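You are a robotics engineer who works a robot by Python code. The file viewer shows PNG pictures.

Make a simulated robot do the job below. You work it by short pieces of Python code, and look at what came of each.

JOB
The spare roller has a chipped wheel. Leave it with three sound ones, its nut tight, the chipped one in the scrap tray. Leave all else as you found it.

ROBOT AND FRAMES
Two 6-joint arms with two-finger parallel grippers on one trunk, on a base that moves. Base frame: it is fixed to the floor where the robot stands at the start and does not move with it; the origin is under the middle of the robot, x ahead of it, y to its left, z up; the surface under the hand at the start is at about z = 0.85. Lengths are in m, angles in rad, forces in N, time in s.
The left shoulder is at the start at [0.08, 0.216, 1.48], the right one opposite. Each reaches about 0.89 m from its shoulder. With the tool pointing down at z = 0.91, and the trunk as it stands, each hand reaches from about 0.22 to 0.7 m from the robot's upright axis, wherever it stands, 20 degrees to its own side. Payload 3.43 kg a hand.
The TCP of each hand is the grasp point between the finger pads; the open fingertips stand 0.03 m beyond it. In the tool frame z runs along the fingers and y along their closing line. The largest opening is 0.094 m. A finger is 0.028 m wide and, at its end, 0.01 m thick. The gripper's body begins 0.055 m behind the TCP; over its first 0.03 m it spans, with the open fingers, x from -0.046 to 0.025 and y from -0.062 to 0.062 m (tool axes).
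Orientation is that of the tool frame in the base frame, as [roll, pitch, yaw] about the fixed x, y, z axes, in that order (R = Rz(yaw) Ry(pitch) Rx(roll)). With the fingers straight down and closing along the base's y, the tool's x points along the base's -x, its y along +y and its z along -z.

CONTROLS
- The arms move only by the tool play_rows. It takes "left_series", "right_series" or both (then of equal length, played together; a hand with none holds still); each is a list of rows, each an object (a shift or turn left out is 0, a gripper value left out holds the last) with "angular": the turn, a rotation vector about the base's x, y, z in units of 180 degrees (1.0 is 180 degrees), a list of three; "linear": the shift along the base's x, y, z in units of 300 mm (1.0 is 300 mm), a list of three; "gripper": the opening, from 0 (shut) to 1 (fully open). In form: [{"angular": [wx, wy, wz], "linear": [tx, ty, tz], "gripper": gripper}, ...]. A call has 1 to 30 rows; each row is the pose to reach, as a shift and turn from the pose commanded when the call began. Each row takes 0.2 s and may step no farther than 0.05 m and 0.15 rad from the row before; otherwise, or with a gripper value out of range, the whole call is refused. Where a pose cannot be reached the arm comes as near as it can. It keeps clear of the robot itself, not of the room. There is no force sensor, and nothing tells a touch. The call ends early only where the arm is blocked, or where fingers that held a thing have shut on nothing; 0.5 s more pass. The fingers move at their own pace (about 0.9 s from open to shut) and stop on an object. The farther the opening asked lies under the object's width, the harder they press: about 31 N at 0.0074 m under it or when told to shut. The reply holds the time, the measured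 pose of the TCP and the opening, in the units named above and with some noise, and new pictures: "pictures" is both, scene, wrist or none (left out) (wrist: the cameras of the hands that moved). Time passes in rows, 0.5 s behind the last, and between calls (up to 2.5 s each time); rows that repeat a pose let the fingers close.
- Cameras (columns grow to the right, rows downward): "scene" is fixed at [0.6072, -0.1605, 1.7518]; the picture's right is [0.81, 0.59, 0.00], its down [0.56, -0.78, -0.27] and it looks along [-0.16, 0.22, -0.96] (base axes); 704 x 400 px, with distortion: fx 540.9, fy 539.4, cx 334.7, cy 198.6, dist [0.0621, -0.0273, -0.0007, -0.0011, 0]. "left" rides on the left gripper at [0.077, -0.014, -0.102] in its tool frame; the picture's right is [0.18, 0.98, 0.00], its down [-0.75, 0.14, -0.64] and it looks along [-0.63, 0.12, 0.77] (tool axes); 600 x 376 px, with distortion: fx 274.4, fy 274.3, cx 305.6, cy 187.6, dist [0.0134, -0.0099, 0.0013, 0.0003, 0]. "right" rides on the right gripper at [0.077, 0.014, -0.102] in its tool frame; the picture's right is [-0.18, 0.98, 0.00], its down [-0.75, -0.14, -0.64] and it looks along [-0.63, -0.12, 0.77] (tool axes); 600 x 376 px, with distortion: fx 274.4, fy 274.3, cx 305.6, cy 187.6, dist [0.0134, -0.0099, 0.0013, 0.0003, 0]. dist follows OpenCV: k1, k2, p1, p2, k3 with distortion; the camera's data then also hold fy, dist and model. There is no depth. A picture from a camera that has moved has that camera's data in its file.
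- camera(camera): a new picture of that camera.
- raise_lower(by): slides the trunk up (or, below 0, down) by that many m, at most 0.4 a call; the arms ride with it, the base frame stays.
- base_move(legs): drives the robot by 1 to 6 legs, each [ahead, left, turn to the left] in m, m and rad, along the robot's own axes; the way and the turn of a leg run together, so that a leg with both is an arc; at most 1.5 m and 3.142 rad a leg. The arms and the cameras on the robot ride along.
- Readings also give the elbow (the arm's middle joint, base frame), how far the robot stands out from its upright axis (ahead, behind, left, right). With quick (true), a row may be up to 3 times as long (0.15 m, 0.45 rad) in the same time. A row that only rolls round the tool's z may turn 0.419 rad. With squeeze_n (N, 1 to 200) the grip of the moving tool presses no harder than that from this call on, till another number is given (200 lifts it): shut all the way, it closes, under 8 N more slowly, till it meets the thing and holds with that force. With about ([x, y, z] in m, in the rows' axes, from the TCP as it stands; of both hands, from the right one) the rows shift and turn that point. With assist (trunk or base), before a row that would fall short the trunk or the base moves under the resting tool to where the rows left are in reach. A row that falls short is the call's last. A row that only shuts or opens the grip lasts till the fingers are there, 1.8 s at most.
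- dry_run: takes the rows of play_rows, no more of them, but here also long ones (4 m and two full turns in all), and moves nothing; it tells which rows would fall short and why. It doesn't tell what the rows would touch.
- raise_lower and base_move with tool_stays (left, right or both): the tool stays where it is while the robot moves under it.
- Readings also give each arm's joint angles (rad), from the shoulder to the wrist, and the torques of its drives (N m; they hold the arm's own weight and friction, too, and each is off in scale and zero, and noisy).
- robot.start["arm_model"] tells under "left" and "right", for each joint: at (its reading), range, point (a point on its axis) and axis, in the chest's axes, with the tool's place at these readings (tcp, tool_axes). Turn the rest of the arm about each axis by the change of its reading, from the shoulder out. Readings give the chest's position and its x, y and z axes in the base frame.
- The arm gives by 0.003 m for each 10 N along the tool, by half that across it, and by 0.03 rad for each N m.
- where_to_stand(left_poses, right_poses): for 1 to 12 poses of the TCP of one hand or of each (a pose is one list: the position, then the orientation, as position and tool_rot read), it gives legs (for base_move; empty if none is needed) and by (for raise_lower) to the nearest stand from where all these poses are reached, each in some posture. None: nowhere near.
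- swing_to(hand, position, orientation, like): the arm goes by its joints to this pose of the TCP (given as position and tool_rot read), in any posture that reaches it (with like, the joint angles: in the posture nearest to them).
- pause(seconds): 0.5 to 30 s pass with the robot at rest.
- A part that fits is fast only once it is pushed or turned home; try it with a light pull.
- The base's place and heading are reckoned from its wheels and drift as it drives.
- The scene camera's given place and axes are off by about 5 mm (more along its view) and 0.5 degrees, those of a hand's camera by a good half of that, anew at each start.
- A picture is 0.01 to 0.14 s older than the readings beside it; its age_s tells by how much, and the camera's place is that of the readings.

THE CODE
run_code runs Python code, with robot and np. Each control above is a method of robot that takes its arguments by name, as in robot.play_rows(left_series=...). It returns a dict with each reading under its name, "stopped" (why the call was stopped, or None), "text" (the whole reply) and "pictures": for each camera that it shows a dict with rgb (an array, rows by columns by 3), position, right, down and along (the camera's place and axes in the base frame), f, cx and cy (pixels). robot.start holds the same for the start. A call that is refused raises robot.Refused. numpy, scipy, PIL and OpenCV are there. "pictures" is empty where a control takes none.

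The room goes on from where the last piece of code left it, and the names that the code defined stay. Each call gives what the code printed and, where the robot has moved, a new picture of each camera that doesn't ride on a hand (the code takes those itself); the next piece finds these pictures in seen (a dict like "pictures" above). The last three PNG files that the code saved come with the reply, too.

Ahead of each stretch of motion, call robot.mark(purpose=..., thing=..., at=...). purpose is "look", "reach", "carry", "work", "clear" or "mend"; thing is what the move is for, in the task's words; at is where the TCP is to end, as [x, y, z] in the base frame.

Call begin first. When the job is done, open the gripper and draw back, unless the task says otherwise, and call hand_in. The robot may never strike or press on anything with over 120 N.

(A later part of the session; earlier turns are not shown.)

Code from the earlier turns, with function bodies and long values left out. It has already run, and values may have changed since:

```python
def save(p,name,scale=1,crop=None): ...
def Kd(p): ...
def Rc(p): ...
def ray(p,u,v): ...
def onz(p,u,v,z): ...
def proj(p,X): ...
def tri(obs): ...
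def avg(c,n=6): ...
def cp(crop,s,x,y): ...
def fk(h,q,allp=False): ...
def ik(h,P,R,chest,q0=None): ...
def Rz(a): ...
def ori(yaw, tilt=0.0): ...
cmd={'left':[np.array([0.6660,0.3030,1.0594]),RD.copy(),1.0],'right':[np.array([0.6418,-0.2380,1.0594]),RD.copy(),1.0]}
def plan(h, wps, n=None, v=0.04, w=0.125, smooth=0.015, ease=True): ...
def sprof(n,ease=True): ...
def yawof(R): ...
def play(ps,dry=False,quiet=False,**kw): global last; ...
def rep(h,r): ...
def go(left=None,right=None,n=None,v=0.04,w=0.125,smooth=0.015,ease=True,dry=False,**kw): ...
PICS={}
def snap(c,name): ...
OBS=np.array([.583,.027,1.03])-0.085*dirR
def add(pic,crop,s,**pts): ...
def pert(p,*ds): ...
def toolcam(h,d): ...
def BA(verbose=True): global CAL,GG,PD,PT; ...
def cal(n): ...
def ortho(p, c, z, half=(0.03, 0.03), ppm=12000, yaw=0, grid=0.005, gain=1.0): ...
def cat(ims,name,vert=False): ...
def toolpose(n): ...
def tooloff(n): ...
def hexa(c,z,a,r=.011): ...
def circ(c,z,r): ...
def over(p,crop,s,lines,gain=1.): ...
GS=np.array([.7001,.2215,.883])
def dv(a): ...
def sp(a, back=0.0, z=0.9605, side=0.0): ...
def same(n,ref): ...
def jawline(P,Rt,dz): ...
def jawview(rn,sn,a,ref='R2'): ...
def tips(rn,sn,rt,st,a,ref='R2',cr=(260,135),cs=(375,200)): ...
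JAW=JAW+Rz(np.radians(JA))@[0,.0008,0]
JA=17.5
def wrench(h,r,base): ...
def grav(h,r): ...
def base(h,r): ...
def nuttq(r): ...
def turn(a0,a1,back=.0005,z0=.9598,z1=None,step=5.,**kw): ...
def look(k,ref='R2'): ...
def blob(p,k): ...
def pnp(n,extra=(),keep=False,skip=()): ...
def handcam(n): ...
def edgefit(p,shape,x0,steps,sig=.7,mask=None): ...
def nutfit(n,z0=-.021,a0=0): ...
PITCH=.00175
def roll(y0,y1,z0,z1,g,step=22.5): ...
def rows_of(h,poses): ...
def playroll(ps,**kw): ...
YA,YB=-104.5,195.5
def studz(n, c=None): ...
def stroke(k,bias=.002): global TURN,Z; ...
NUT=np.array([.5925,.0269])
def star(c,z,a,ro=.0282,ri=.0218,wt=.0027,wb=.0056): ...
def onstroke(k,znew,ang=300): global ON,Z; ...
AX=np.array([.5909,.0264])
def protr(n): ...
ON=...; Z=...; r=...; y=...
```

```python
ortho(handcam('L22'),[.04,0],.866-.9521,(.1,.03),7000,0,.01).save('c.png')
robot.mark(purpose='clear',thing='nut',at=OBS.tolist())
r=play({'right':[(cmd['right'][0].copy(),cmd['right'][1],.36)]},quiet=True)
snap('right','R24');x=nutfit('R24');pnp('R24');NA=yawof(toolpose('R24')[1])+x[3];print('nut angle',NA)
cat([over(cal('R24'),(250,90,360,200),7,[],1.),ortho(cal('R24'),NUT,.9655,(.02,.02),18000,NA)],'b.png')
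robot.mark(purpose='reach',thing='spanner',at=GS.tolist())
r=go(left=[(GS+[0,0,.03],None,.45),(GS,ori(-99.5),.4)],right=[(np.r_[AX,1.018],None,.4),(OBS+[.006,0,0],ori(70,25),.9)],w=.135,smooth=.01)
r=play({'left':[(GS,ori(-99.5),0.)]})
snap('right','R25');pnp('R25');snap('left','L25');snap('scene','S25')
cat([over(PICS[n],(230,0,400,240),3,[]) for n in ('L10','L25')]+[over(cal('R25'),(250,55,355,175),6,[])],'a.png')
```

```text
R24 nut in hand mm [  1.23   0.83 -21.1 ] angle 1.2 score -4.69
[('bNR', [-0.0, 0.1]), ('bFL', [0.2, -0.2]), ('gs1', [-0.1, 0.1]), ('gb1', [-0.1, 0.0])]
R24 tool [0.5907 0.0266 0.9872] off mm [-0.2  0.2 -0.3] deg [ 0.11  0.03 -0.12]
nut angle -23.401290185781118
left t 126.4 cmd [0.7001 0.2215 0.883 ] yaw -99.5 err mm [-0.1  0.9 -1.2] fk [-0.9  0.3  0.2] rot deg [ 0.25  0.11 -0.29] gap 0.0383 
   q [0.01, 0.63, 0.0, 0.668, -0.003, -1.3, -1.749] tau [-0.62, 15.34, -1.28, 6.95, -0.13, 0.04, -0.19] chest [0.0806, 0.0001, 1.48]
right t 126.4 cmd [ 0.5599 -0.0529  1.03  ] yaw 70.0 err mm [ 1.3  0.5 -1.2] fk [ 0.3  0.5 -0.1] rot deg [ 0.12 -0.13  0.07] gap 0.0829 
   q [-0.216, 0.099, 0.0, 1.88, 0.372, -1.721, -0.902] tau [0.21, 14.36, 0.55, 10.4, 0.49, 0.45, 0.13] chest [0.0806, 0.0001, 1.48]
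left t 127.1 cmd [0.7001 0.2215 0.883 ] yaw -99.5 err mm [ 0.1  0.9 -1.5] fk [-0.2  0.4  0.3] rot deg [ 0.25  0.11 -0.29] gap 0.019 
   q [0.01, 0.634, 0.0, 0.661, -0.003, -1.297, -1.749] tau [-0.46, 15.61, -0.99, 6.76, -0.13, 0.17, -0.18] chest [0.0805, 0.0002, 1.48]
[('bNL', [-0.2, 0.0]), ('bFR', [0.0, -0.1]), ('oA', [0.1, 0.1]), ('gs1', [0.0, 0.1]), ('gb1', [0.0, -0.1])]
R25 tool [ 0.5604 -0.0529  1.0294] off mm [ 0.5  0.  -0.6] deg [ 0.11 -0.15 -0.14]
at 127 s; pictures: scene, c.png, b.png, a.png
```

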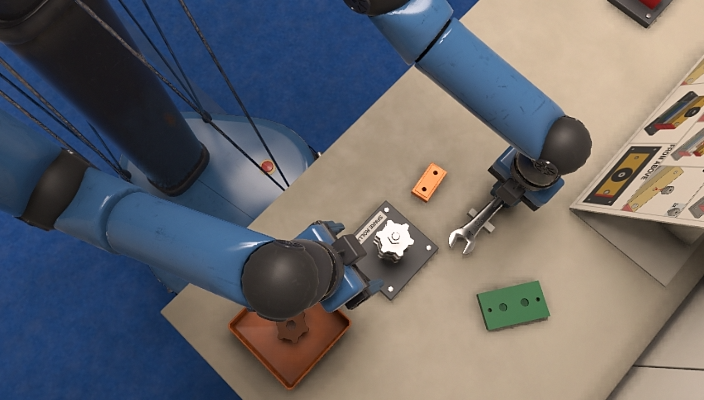

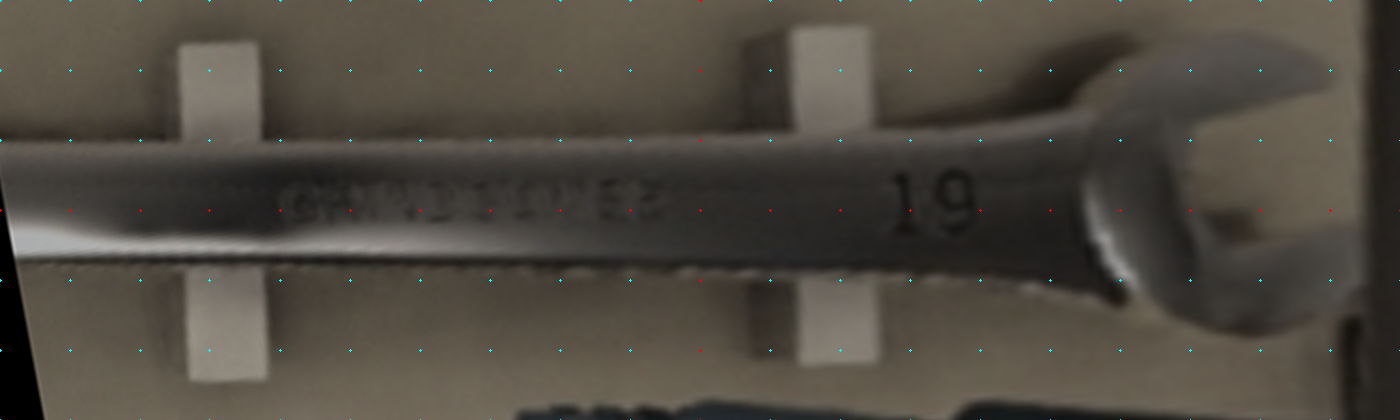

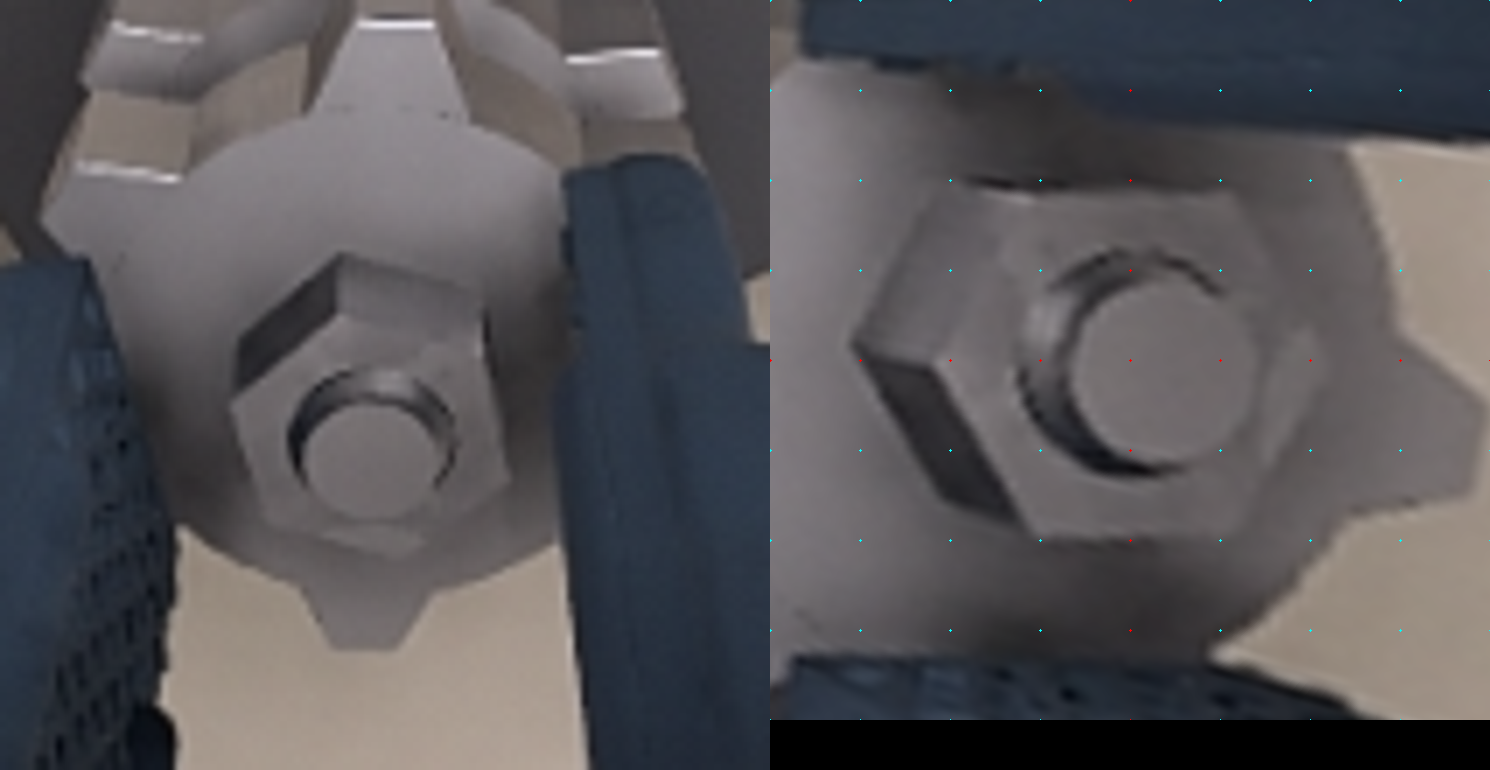

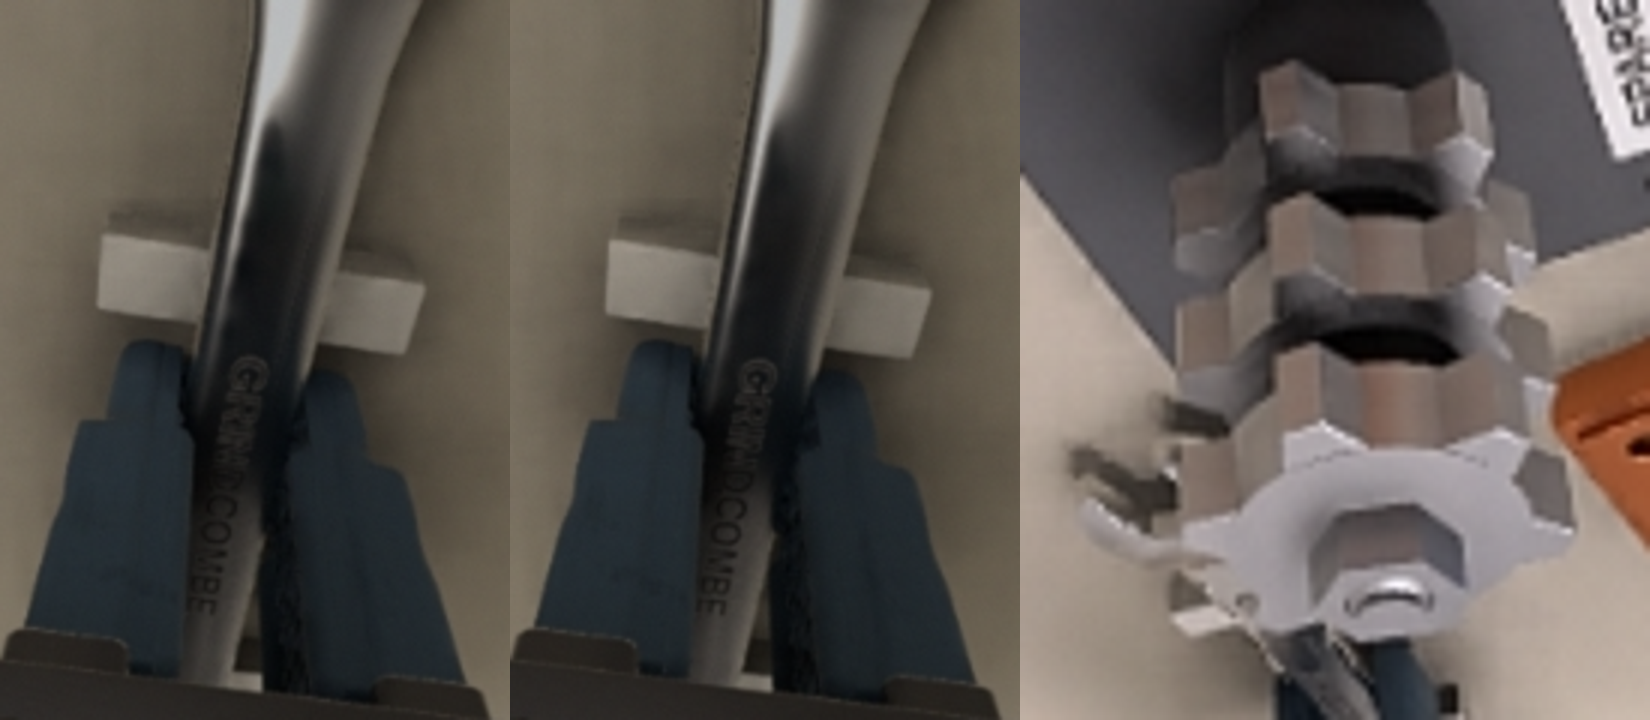

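```python
A=NA-60
robot.mark(purpose='carry',thing='spanner to the nut',at=sp(A,0,.9598)[0].tolist())
p,R_=sp(A,.026,.961)
r=go(left=[(GS+[0,0,.03],None,None),(sp(A,.06,.968,.012)[0],R_,None),(p,R_,None)],v=.028,w=.09)
snap('right','R26');pnp('R26');snap('left','L26');pnp('L26');snap('scene','S26')
jawview('R26','S26',NA,'R26')
cat([ortho(cal('S26'),np.r_[NUT,0]-.015*dv(A),.9652,(.035,.022),16000,A),ortho(cal('R26'),np.r_[NUT,0]-.015*dv(A),.9652,(.035,.022),16000,A)],'c.png',True)
```

```text
left t 129.2 cmd [0.6073 0.1692 0.9801] yaw -100.9 err mm [-0.8  0.1 -1.4] fk [-1.4  0.4 -1.1] rot deg [ 0.25 -0.2   0.31] gap 0.019 
   q [-0.105, 0.265, 0.0, 1.559, -0.003, -1.822, -1.651] tau [-0.2, 12.15, -1.12, 7.86, 0.0, 0.21, -0.22] chest [0.0808, 0.0003, 1.48]
[('bNL', [-0.2, -0.0]), ('bFR', [0.0, -0.1]), ('oA', [0.0, 0.2]), ('gs1', [-0.0, 0.1]), ('gb1', [0.0, -0.1])]
R26 tool [ 0.5606 -0.0528  1.0293] off mm [ 0.7  0.1 -0.7] deg [ 0.1  -0.13 -0.15]
[('oB', [0.1, -0.0]), ('gs1', [0.1, 0.1]), ('gs2', [0.1, 0.1]), ('gb1', [-0.0, -0.0]), ('gb2', [-0.3, -0.1])]
L26 tool [0.6066 0.1701 0.9785] off mm [-0.7  0.9 -1.6] deg [ 0.21 -0.21  0.3 ]
at 129 s; pictures: scene, a.png, b.png, c.png
```

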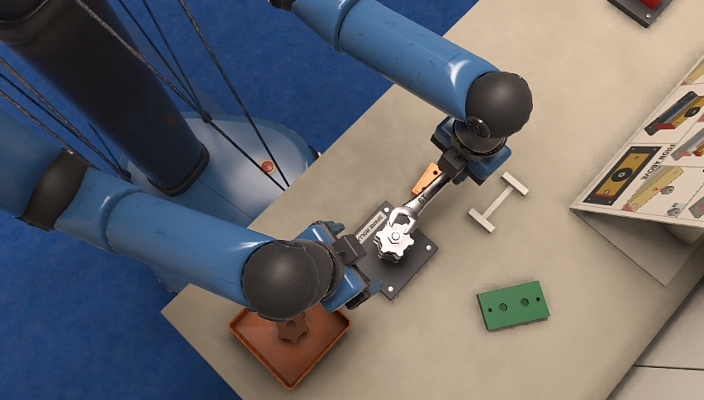

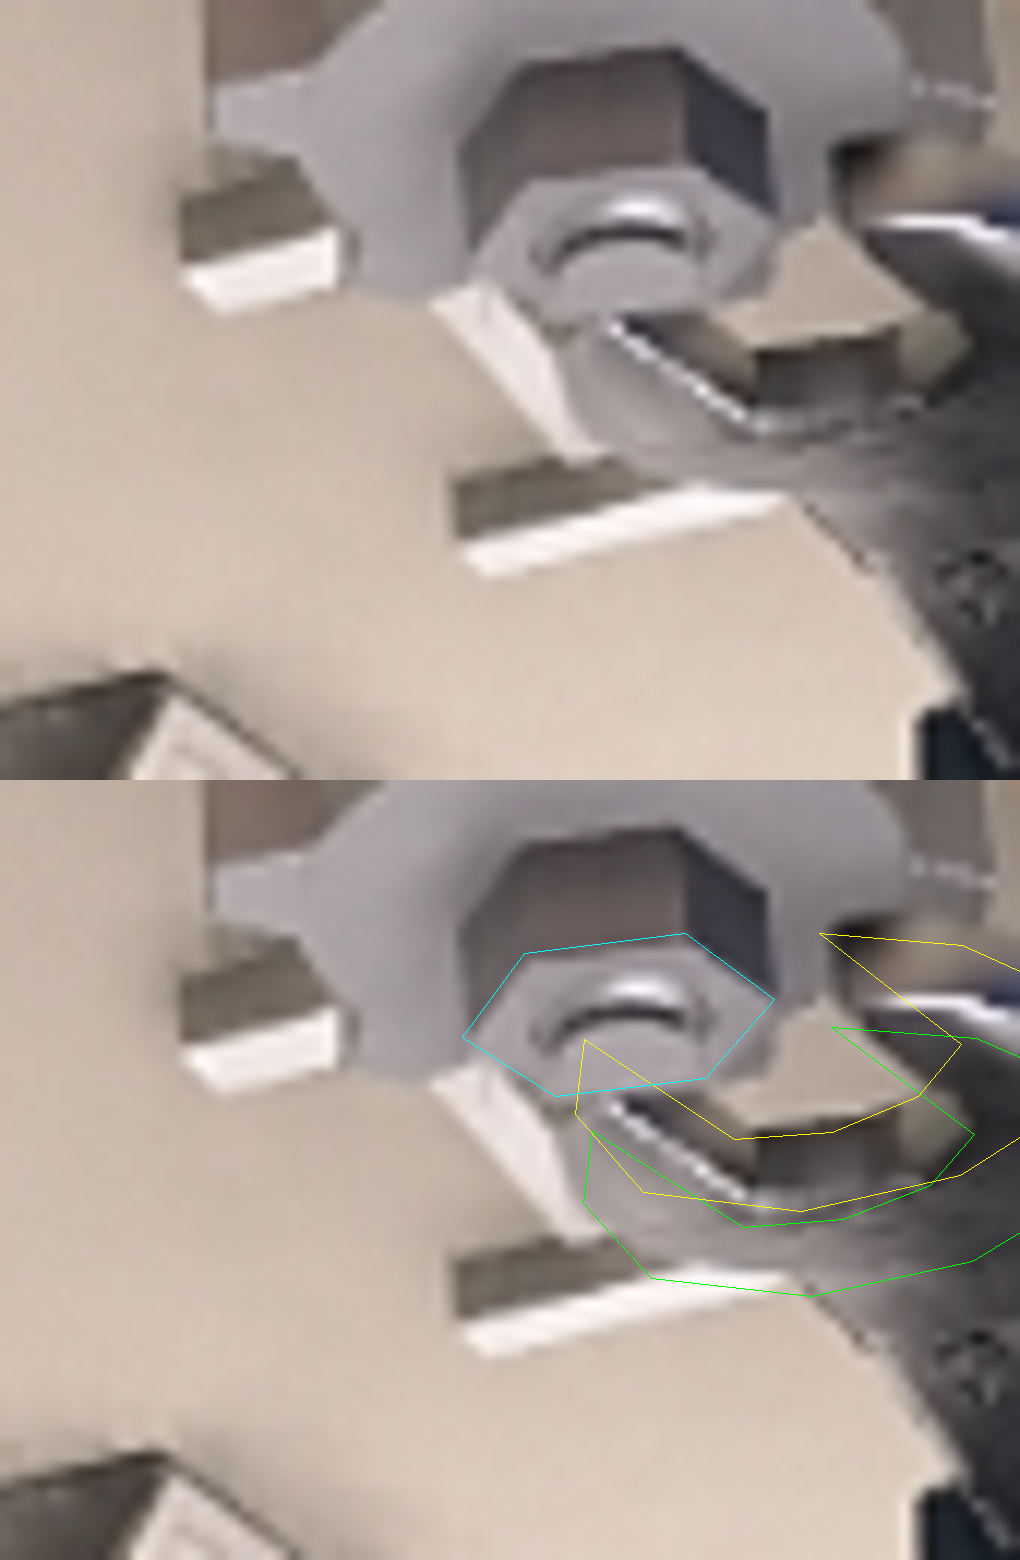

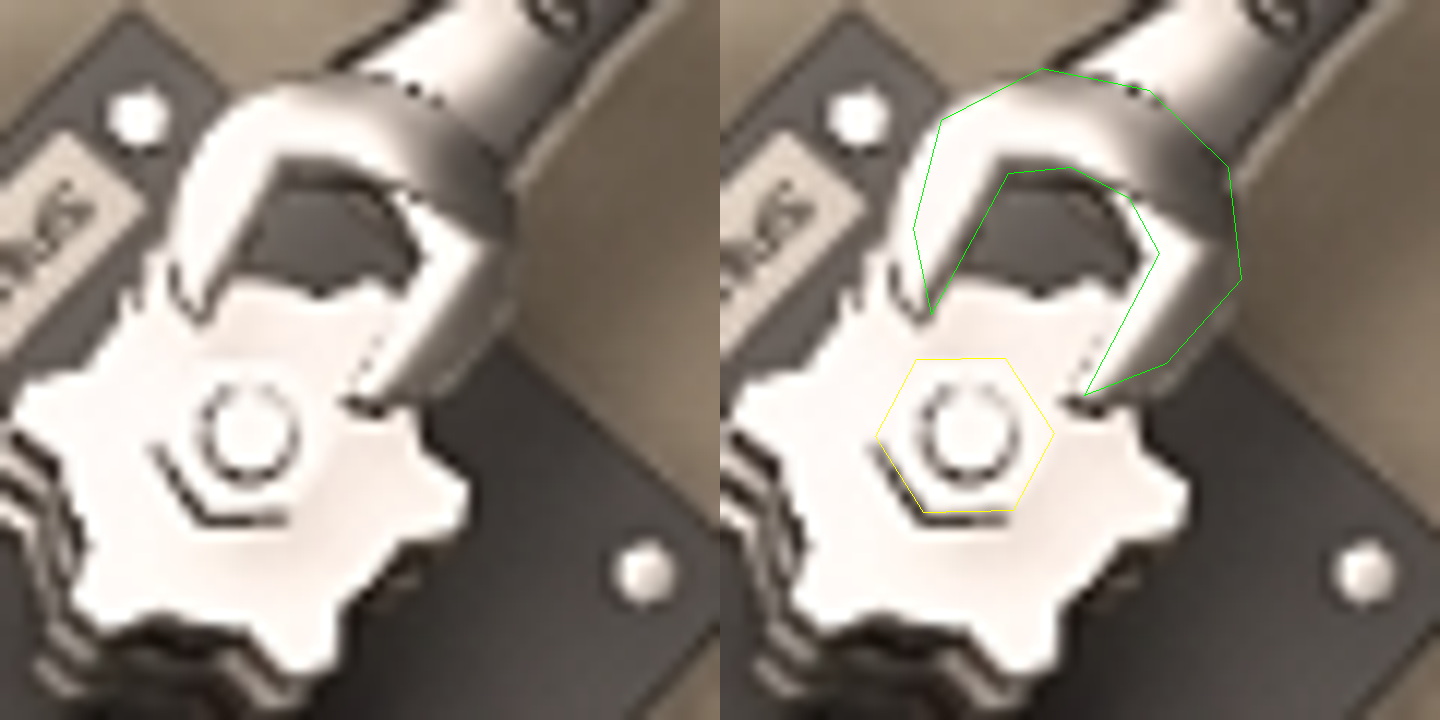

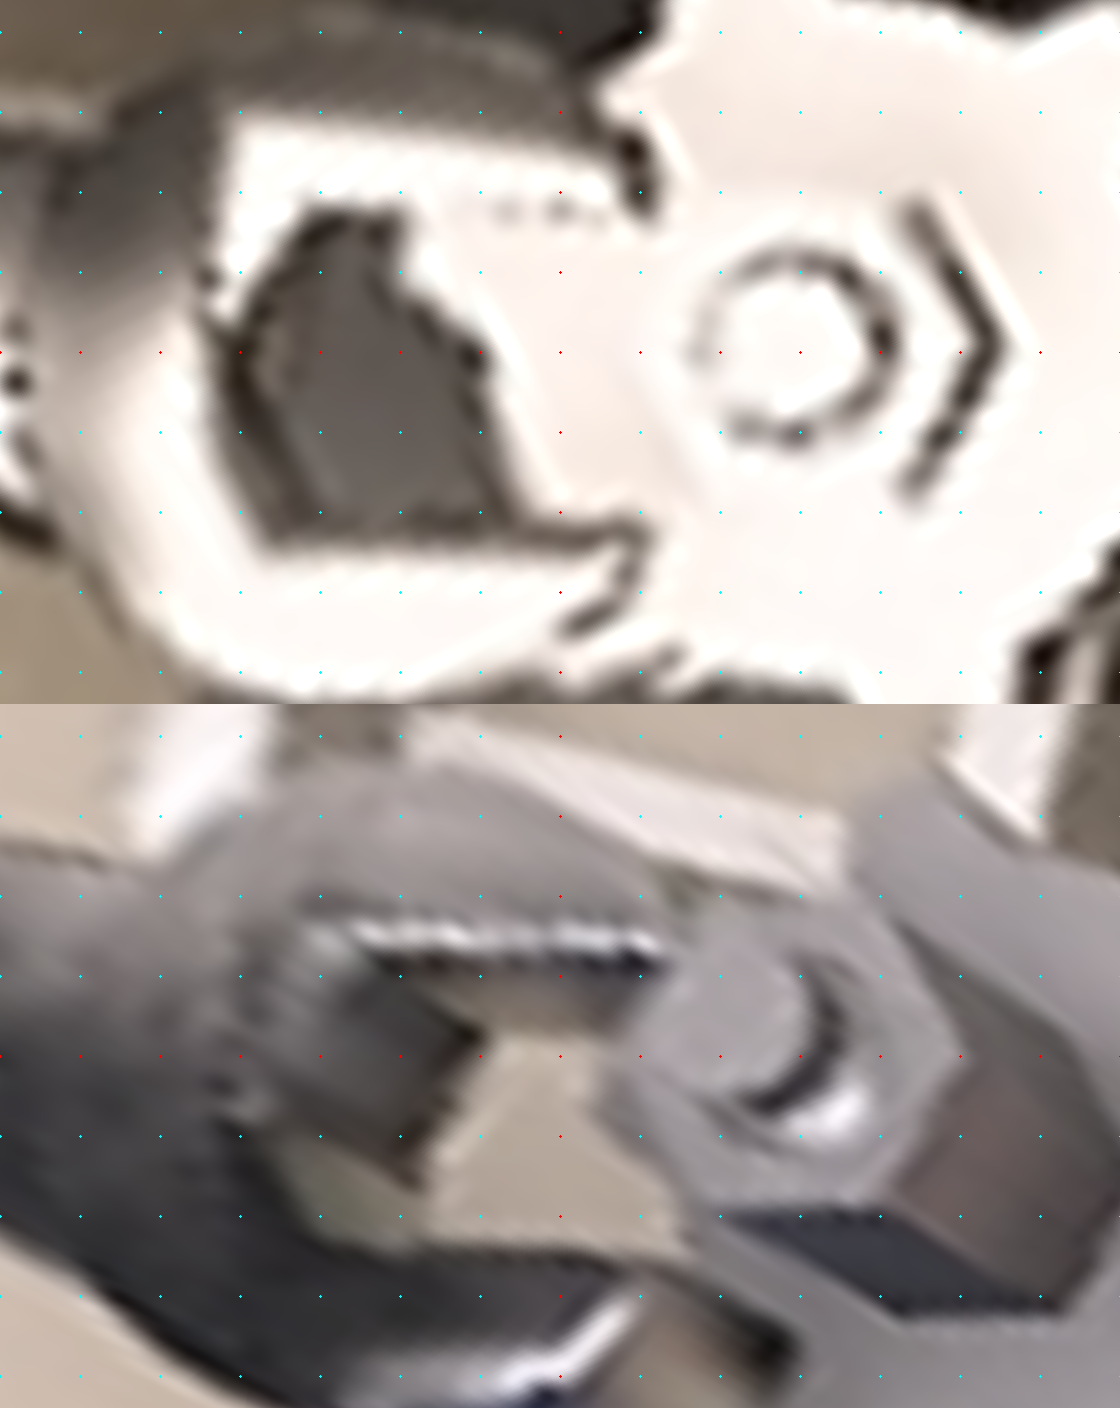

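```python
JAW=JAW+Rz(np.radians(JA))@[0,-.0017,-.001];JA=16.5
robot.mark(purpose='work',thing='tighten the nut with the spanner',at=sp(A-35,0,.9598)[0].tolist())
r=play({'left':[(*sp(A,b,.960),0.) for b in (.024,.021,.017,.013)]});nuttq(r)
w=wrench('left',r,base('left',r))
if np.linalg.norm(w[:2])<6:
    r=play({'left':[(*sp(A,b,.960),0.) for b in (.008,.003,.0005)]});nuttq(r)
def look(k):
    snap('right','R%s'%k);pnp('R%s'%k);snap('scene','S%s'%k);snap('left','L%s'%k)
    cat([over(cal('R%s'%k),(260,95,365,200),7,[]),ortho(cal('S%s'%k),NUT,.9645,(.035,.035),10500)],'a.png');cat([over(PICS['L%s'%k],(150,0,450,240),2,[]),ortho(cal('R%s'%k),NUT,.965,(.02,.02),16000)],'b.png')
look(27)
```

```text
left t 130.5 cmd [0.6085 0.1568 0.9801] yaw -99.9 err mm [ 0.4 -0.3 -1.5] fk [-1.2  0.5 -1.3] rot deg [-0.06 -0.02 -0.11] gap 0.019 
   q [-0.129, 0.276, 0.0, 1.545, 0.002, -1.82, -1.614] tau [-1.75, 11.52, -1.06, 8.1, 0.71, 0.42, -0.11] chest [0.0799, 0.0001, 1.4793]
   F [-2.9 -2.5  0.2] M@nut [-0.24 -0.84  0.4 ]
left t 131.5 cmd [0.6099 0.1444 0.9801] yaw -99.9 err mm [-1.7  5.  -0.6] fk [-0.7  6.3 -0.2] rot deg [ 0.53 -0.3  -0.06] gap 0.019 
   q [-0.154, 0.281, 0.0, 1.541, -0.009, -1.819, -1.592] tau [-5.09, 13.86, -1.05, 8.28, 1.88, 0.47, -0.05] chest [0.081, 0.0028, 1.4794]
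   F [  1.5 -10.7   1.4] M@nut [ 0.52  0.29 -0.23]
[('bNL', [-0.1, -0.1]), ('bFR', [0.0, -0.1]), ('oA', [0.0, 0.2]), ('oB', [0.0, 0.1]), ('gs1', [-0.0, 0.0]), ('gb1', [0.1, -0.0])]
R27 tool [ 0.5603 -0.0516  1.0292] off mm [ 0.4  1.3 -0.8] deg [ 0.1  -0.2  -0.13]
at 131 s; pictures: scene, a.png, b.png
```

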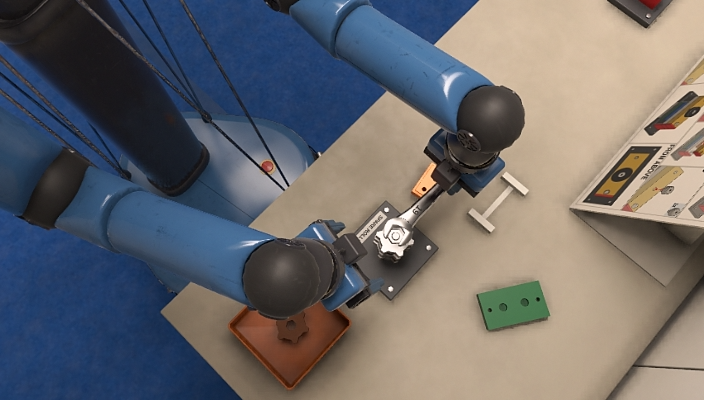

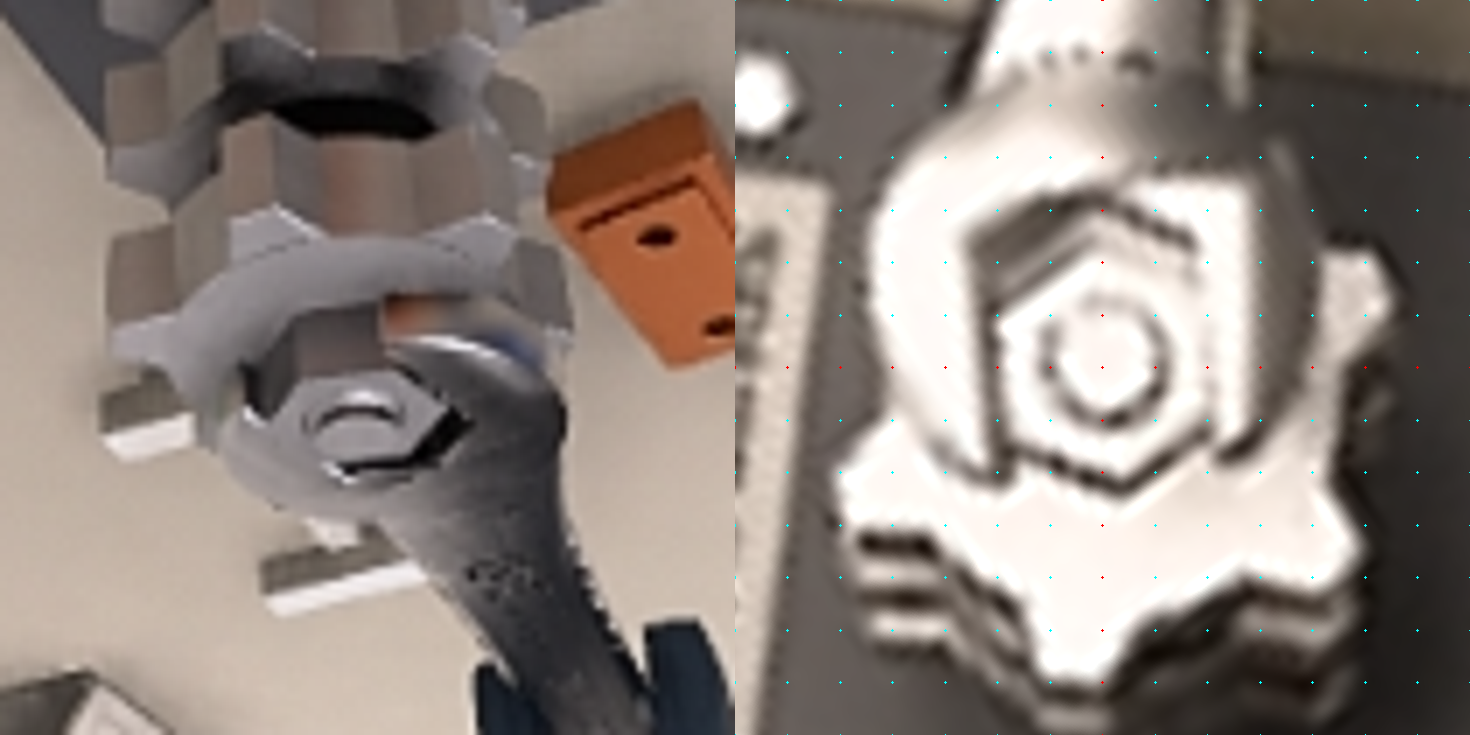

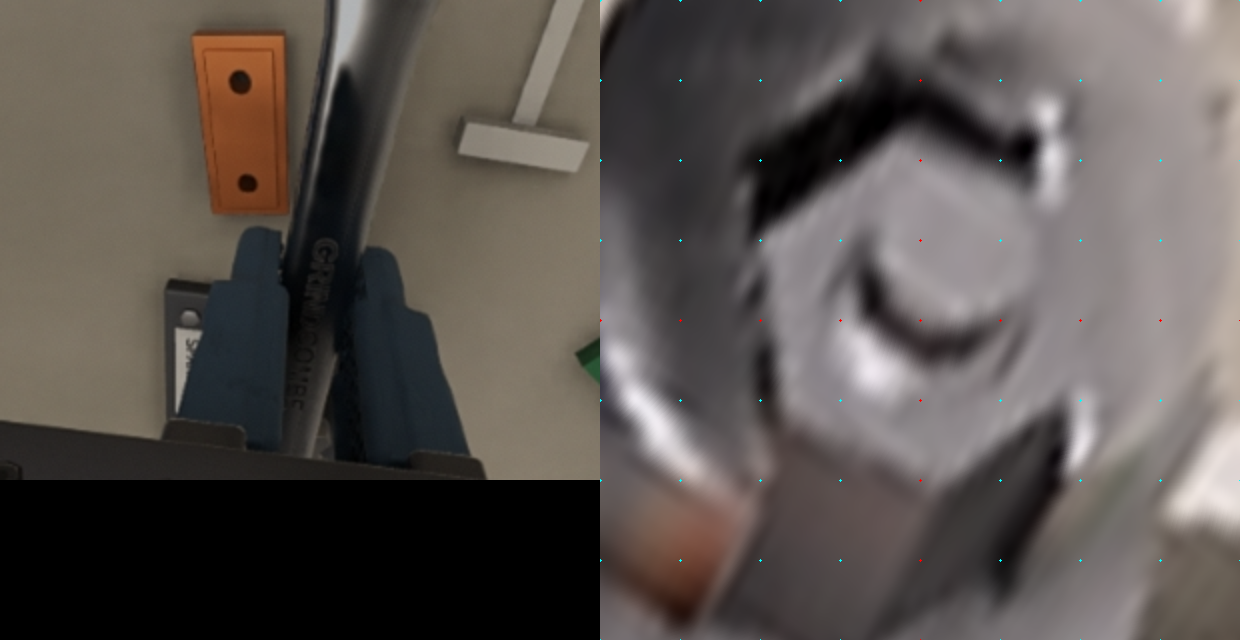

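```python
r=play({'left':[(*sp(A+d,.001,.960),0.) for d in (1,2)]});nuttq(r);look(28)
```

```text
left t 132.3 cmd [0.6057 0.1454 0.9801] yaw -97.9 err mm [-0.5 -0.  -1.1] fk [0.5 1.2 0.2] rot deg [-0.03  0.21 -0.05] gap 0.019 
   q [-0.157, 0.276, 0.0, 1.548, 0.0, -1.826, -1.552] tau [-1.39, 11.98, -1.08, 7.54, 0.23, 0.1, -0.2] chest [0.0813, 0.0014, 1.4798]
   F [ 0.3 -2.  -0.1] M@nut [ 0.15  0.14 -0.09]
[('bNL', [-0.2, -0.1]), ('bFR', [0.1, -0.1]), ('oA', [0.1, 0.1]), ('oB', [-0.2, 0.1]), ('gs1', [0.1, 0.0])]
R28 tool [ 0.5605 -0.0527  1.0294] off mm [ 0.5  0.2 -0.6] deg [ 0.11 -0.16 -0.16]
at 132 s; pictures: scene, a.png, b.png
```

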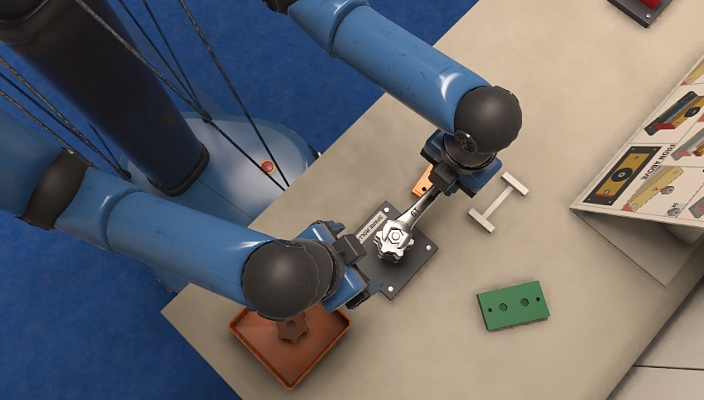

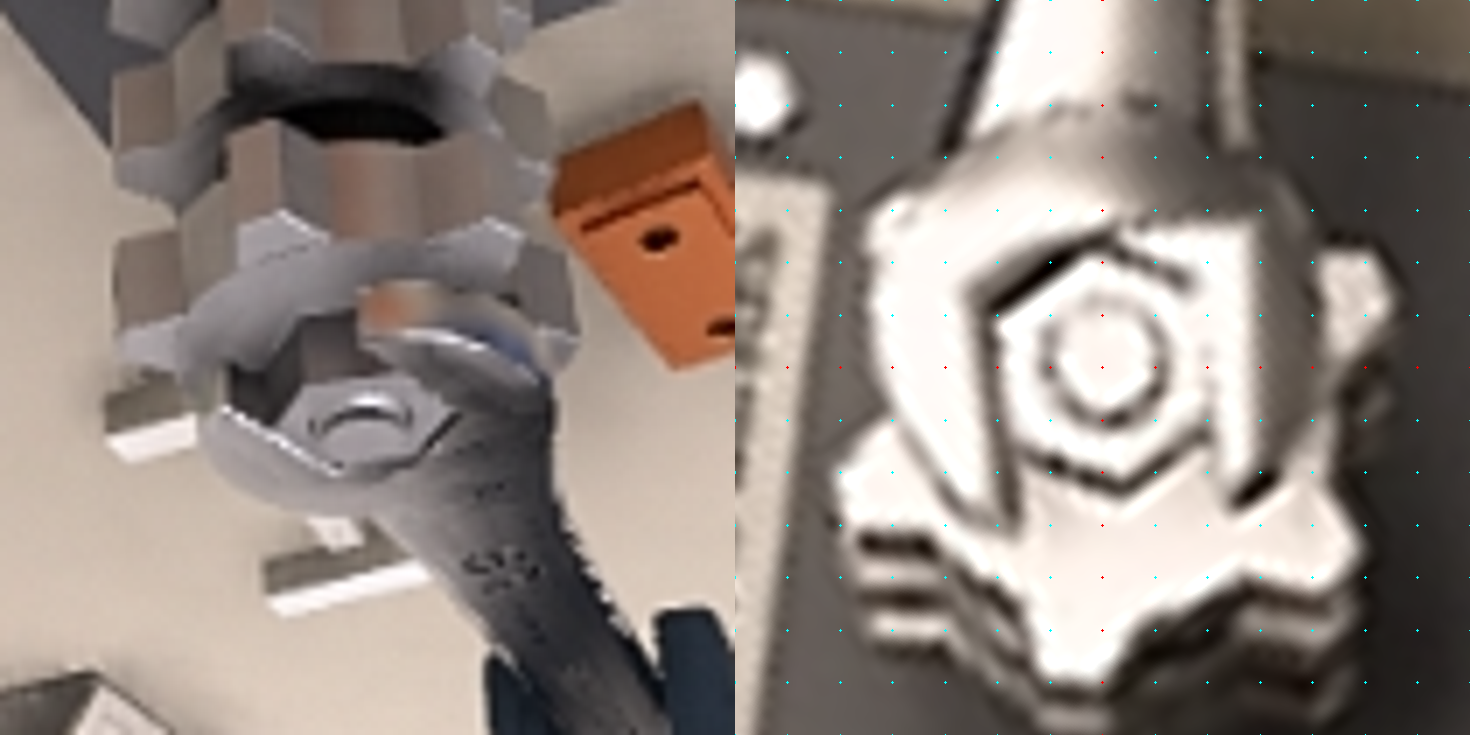

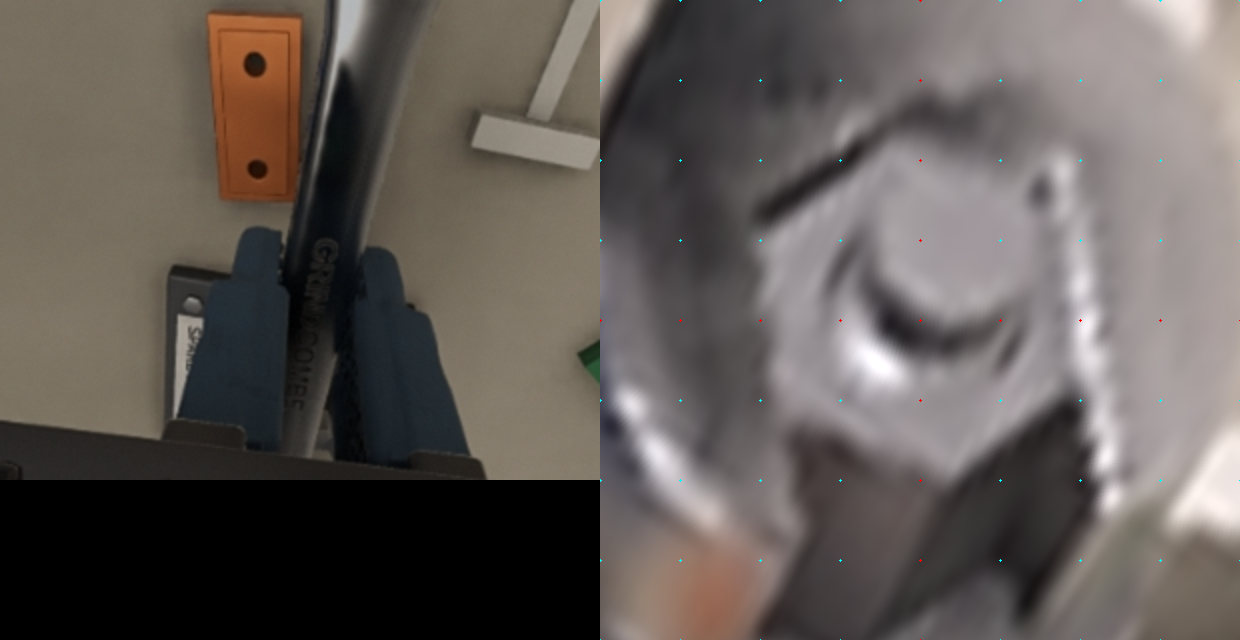

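```python
a=A+2
r=turn(a,a-24,.0008,.960,step=4);a-=24;print(a);look(29)
```

```text
left t 133.9 cmd [0.6527 0.1296 0.9801] yaw -121.9 err mm [-3.8  2.5  0.4] fk [-3.8  1.5 -0. ] rot deg [ 0.4  -0.    0.57] gap 0.019 
   q [-0.175, 0.412, 0.0, 1.346, -0.007, -1.759, -1.944] tau [-3.51, 15.51, -1.16, 8.48, 0.69, 1.37, -0.41] chest [0.0787, 0.0007, 1.4792]
   F [ 2.5 -6.1 -1.1] M@nut [ 0.33 -0.48 -0.84]
-105.40129018578112
[('bNL', [-0.2, -0.1]), ('bFR', [0.2, -0.2]), ('oA', [0.0, 0.1]), ('oB', [-0.1, 0.1]), ('gs1', [0.0, 0.1]), ('gb1', [0.0, 0.0])]
R29 tool [ 0.5595 -0.0522  1.03  ] off mm [-0.4  0.7  0. ] deg [ 0.07 -0.18 -0.1 ]
at 134 s; pictures: scene, a.png, b.png
```

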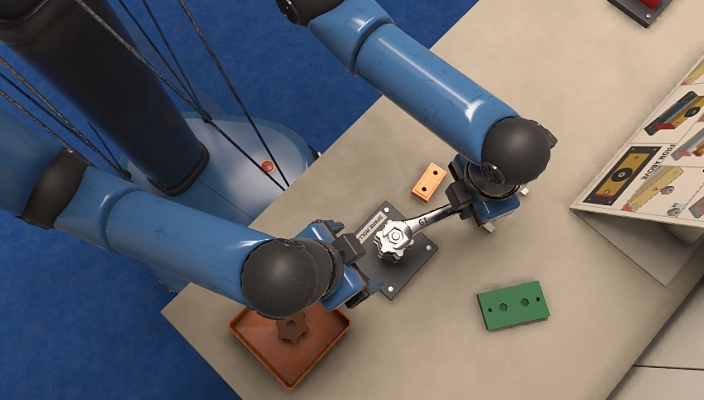

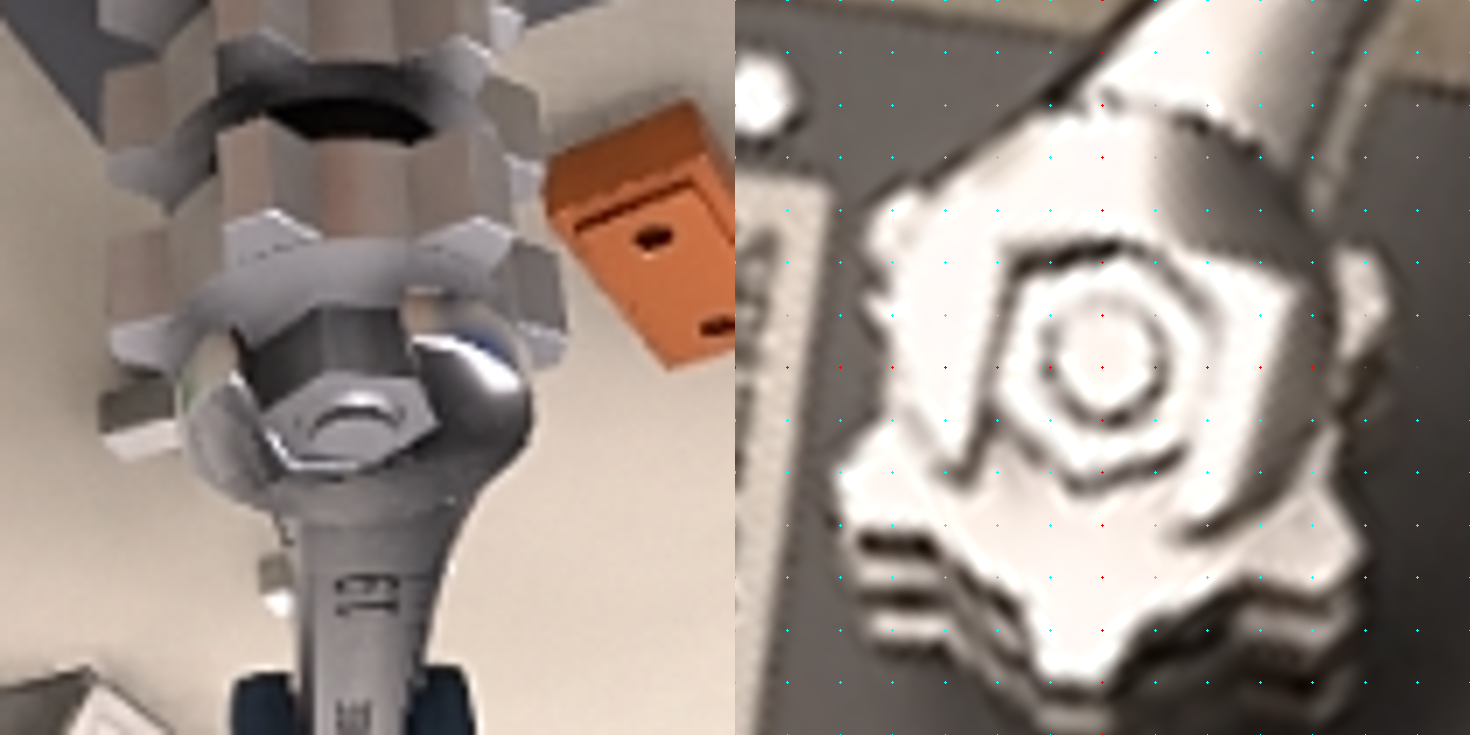

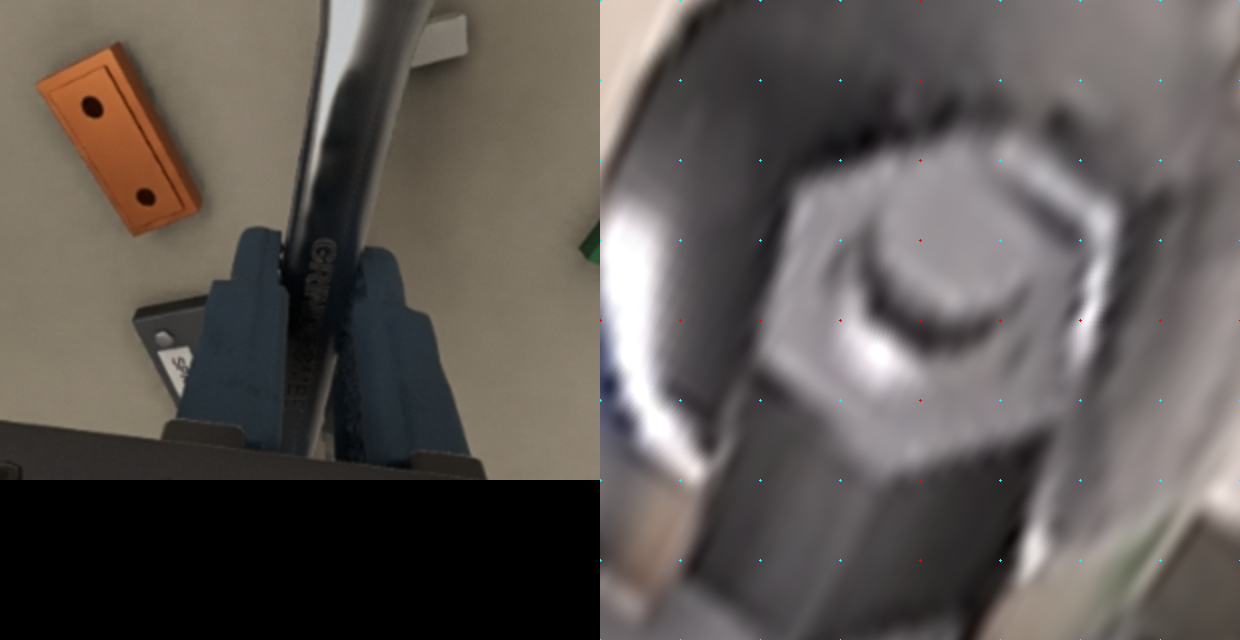

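```python
r=turn(a,a-17,.0005,.960,step=4);a-=17;print(a);look(30)
```

```text
left t 135.3 cmd [0.68   0.1073 0.9801] yaw -138.9 err mm [-21.4  16.8  -1.2] fk [-26.4  17.3  -4.2] rot deg [1.4  2.51 2.42] gap 0.0246 
   q [-0.199, 0.501, 0.0, 1.187, -0.017, -1.744, -2.189] tau [-13.55, 36.0, -1.19, 15.44, 4.58, 10.69, -1.19] chest [0.0685, 0.0073, 1.4799]
   F [ 44.7 -32.5  -8.8] M@nut [-0.1   1.23 -7.53]
-122.40129018578112
[('bNL', [-0.2, -0.2]), ('bFR', [0.1, -0.1]), ('oA', [0.1, 0.1]), ('oB', [0.0, 0.1]), ('gs1', [-0.0, 0.1]), ('gb1', [-0.1, -0.0])]
R30 tool [ 0.5529 -0.0472  1.0329] off mm [-7.   5.7  2.9] deg [-0.12 -0.52 -0.01]
at 135 s; pictures: scene, a.png, b.png
```

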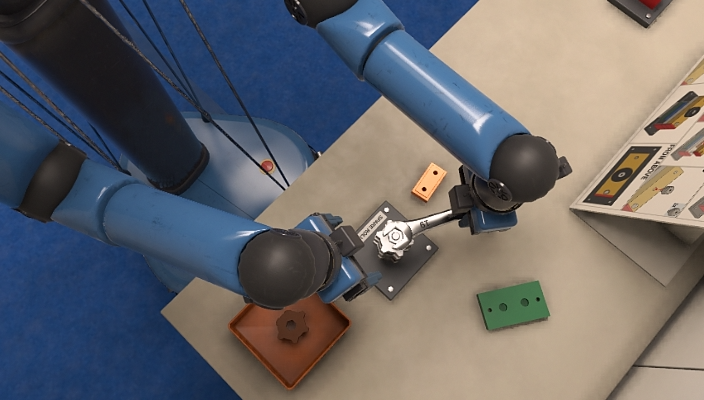

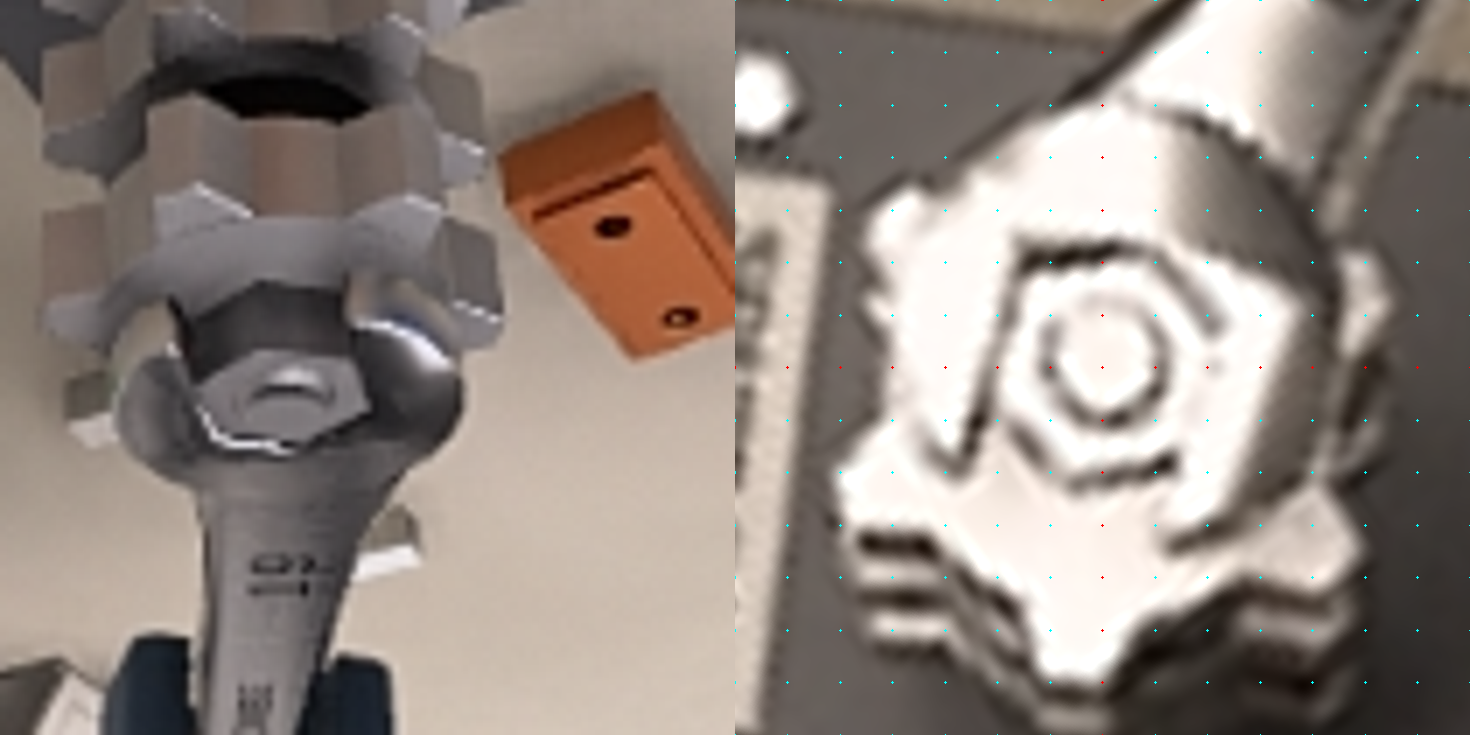

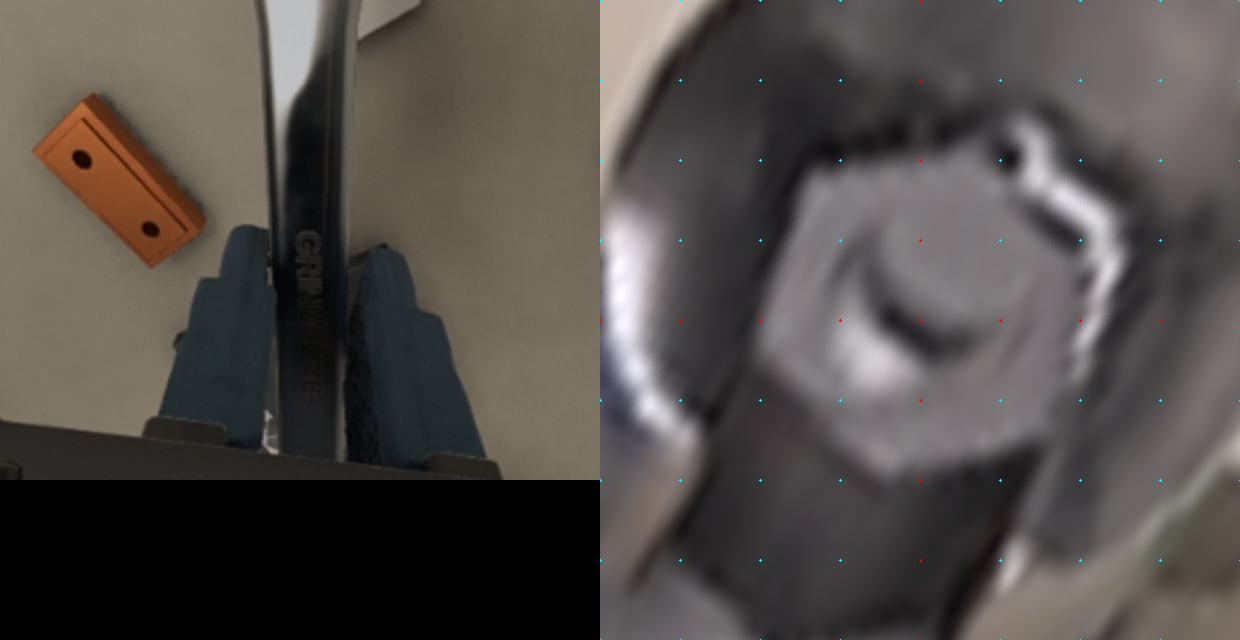

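```python
for n in ('R29','R30'):
    x,s=edgefit(cal(n),lambda x:hexa(NUT+x[:2],.9653,x[2],.01097),[0,0,-104],[.0005,.0005,6]);print(n,x,s)
robot.mark(purpose='clear',thing='spanner off the nut',at=sp(-105,.03,.962)[0].tolist())
r=turn(a,-106,.001,.960,step=4);a=-106;look(31)
x,s=edgefit(cal('R31'),lambda x:hexa(NUT+x[:2],.9653,x[2],.01097),[0,0,-104],[.0005,.0005,6]);print(x,s)
```

```text
R29 [   0.0001    0.0009 -102.1826] -7.692984037778329
R30 [   0.0001    0.0005 -102.6785] -7.33935831271387
left t 136.8 cmd [0.6539 0.1292 0.9801] yaw -122.5 err mm [-0.5 -0.5 -0.9] fk [ 0.8  0.6 -0.3] rot deg [ 0.03 -0.06 -0.72] gap 0.0192 
   q [-0.175, 0.421, 0.0, 1.332, -0.003, -1.751, -1.974] tau [-2.37, 13.35, -1.01, 7.46, 0.44, 0.22, -0.03] chest [0.0811, 0.0008, 1.4789]
   F [-1.2 -3.9 -1. ] M@nut [ 0.22 -0.21  0.03]
[('bNL', [-0.2, -0.1]), ('bFR', [0.0, -0.1]), ('oA', [0.0, 0.1]), ('gs1', [0.0, 0.1])]
R31 tool [ 0.5608 -0.0535  1.0291] off mm [ 0.9 -0.6 -0.9] deg [ 0.2  -0.15 -0.19]
[  -0.0003    0.     -105.2599] -7.541505920373955
at 137 s; pictures: scene, a.png, b.png
```

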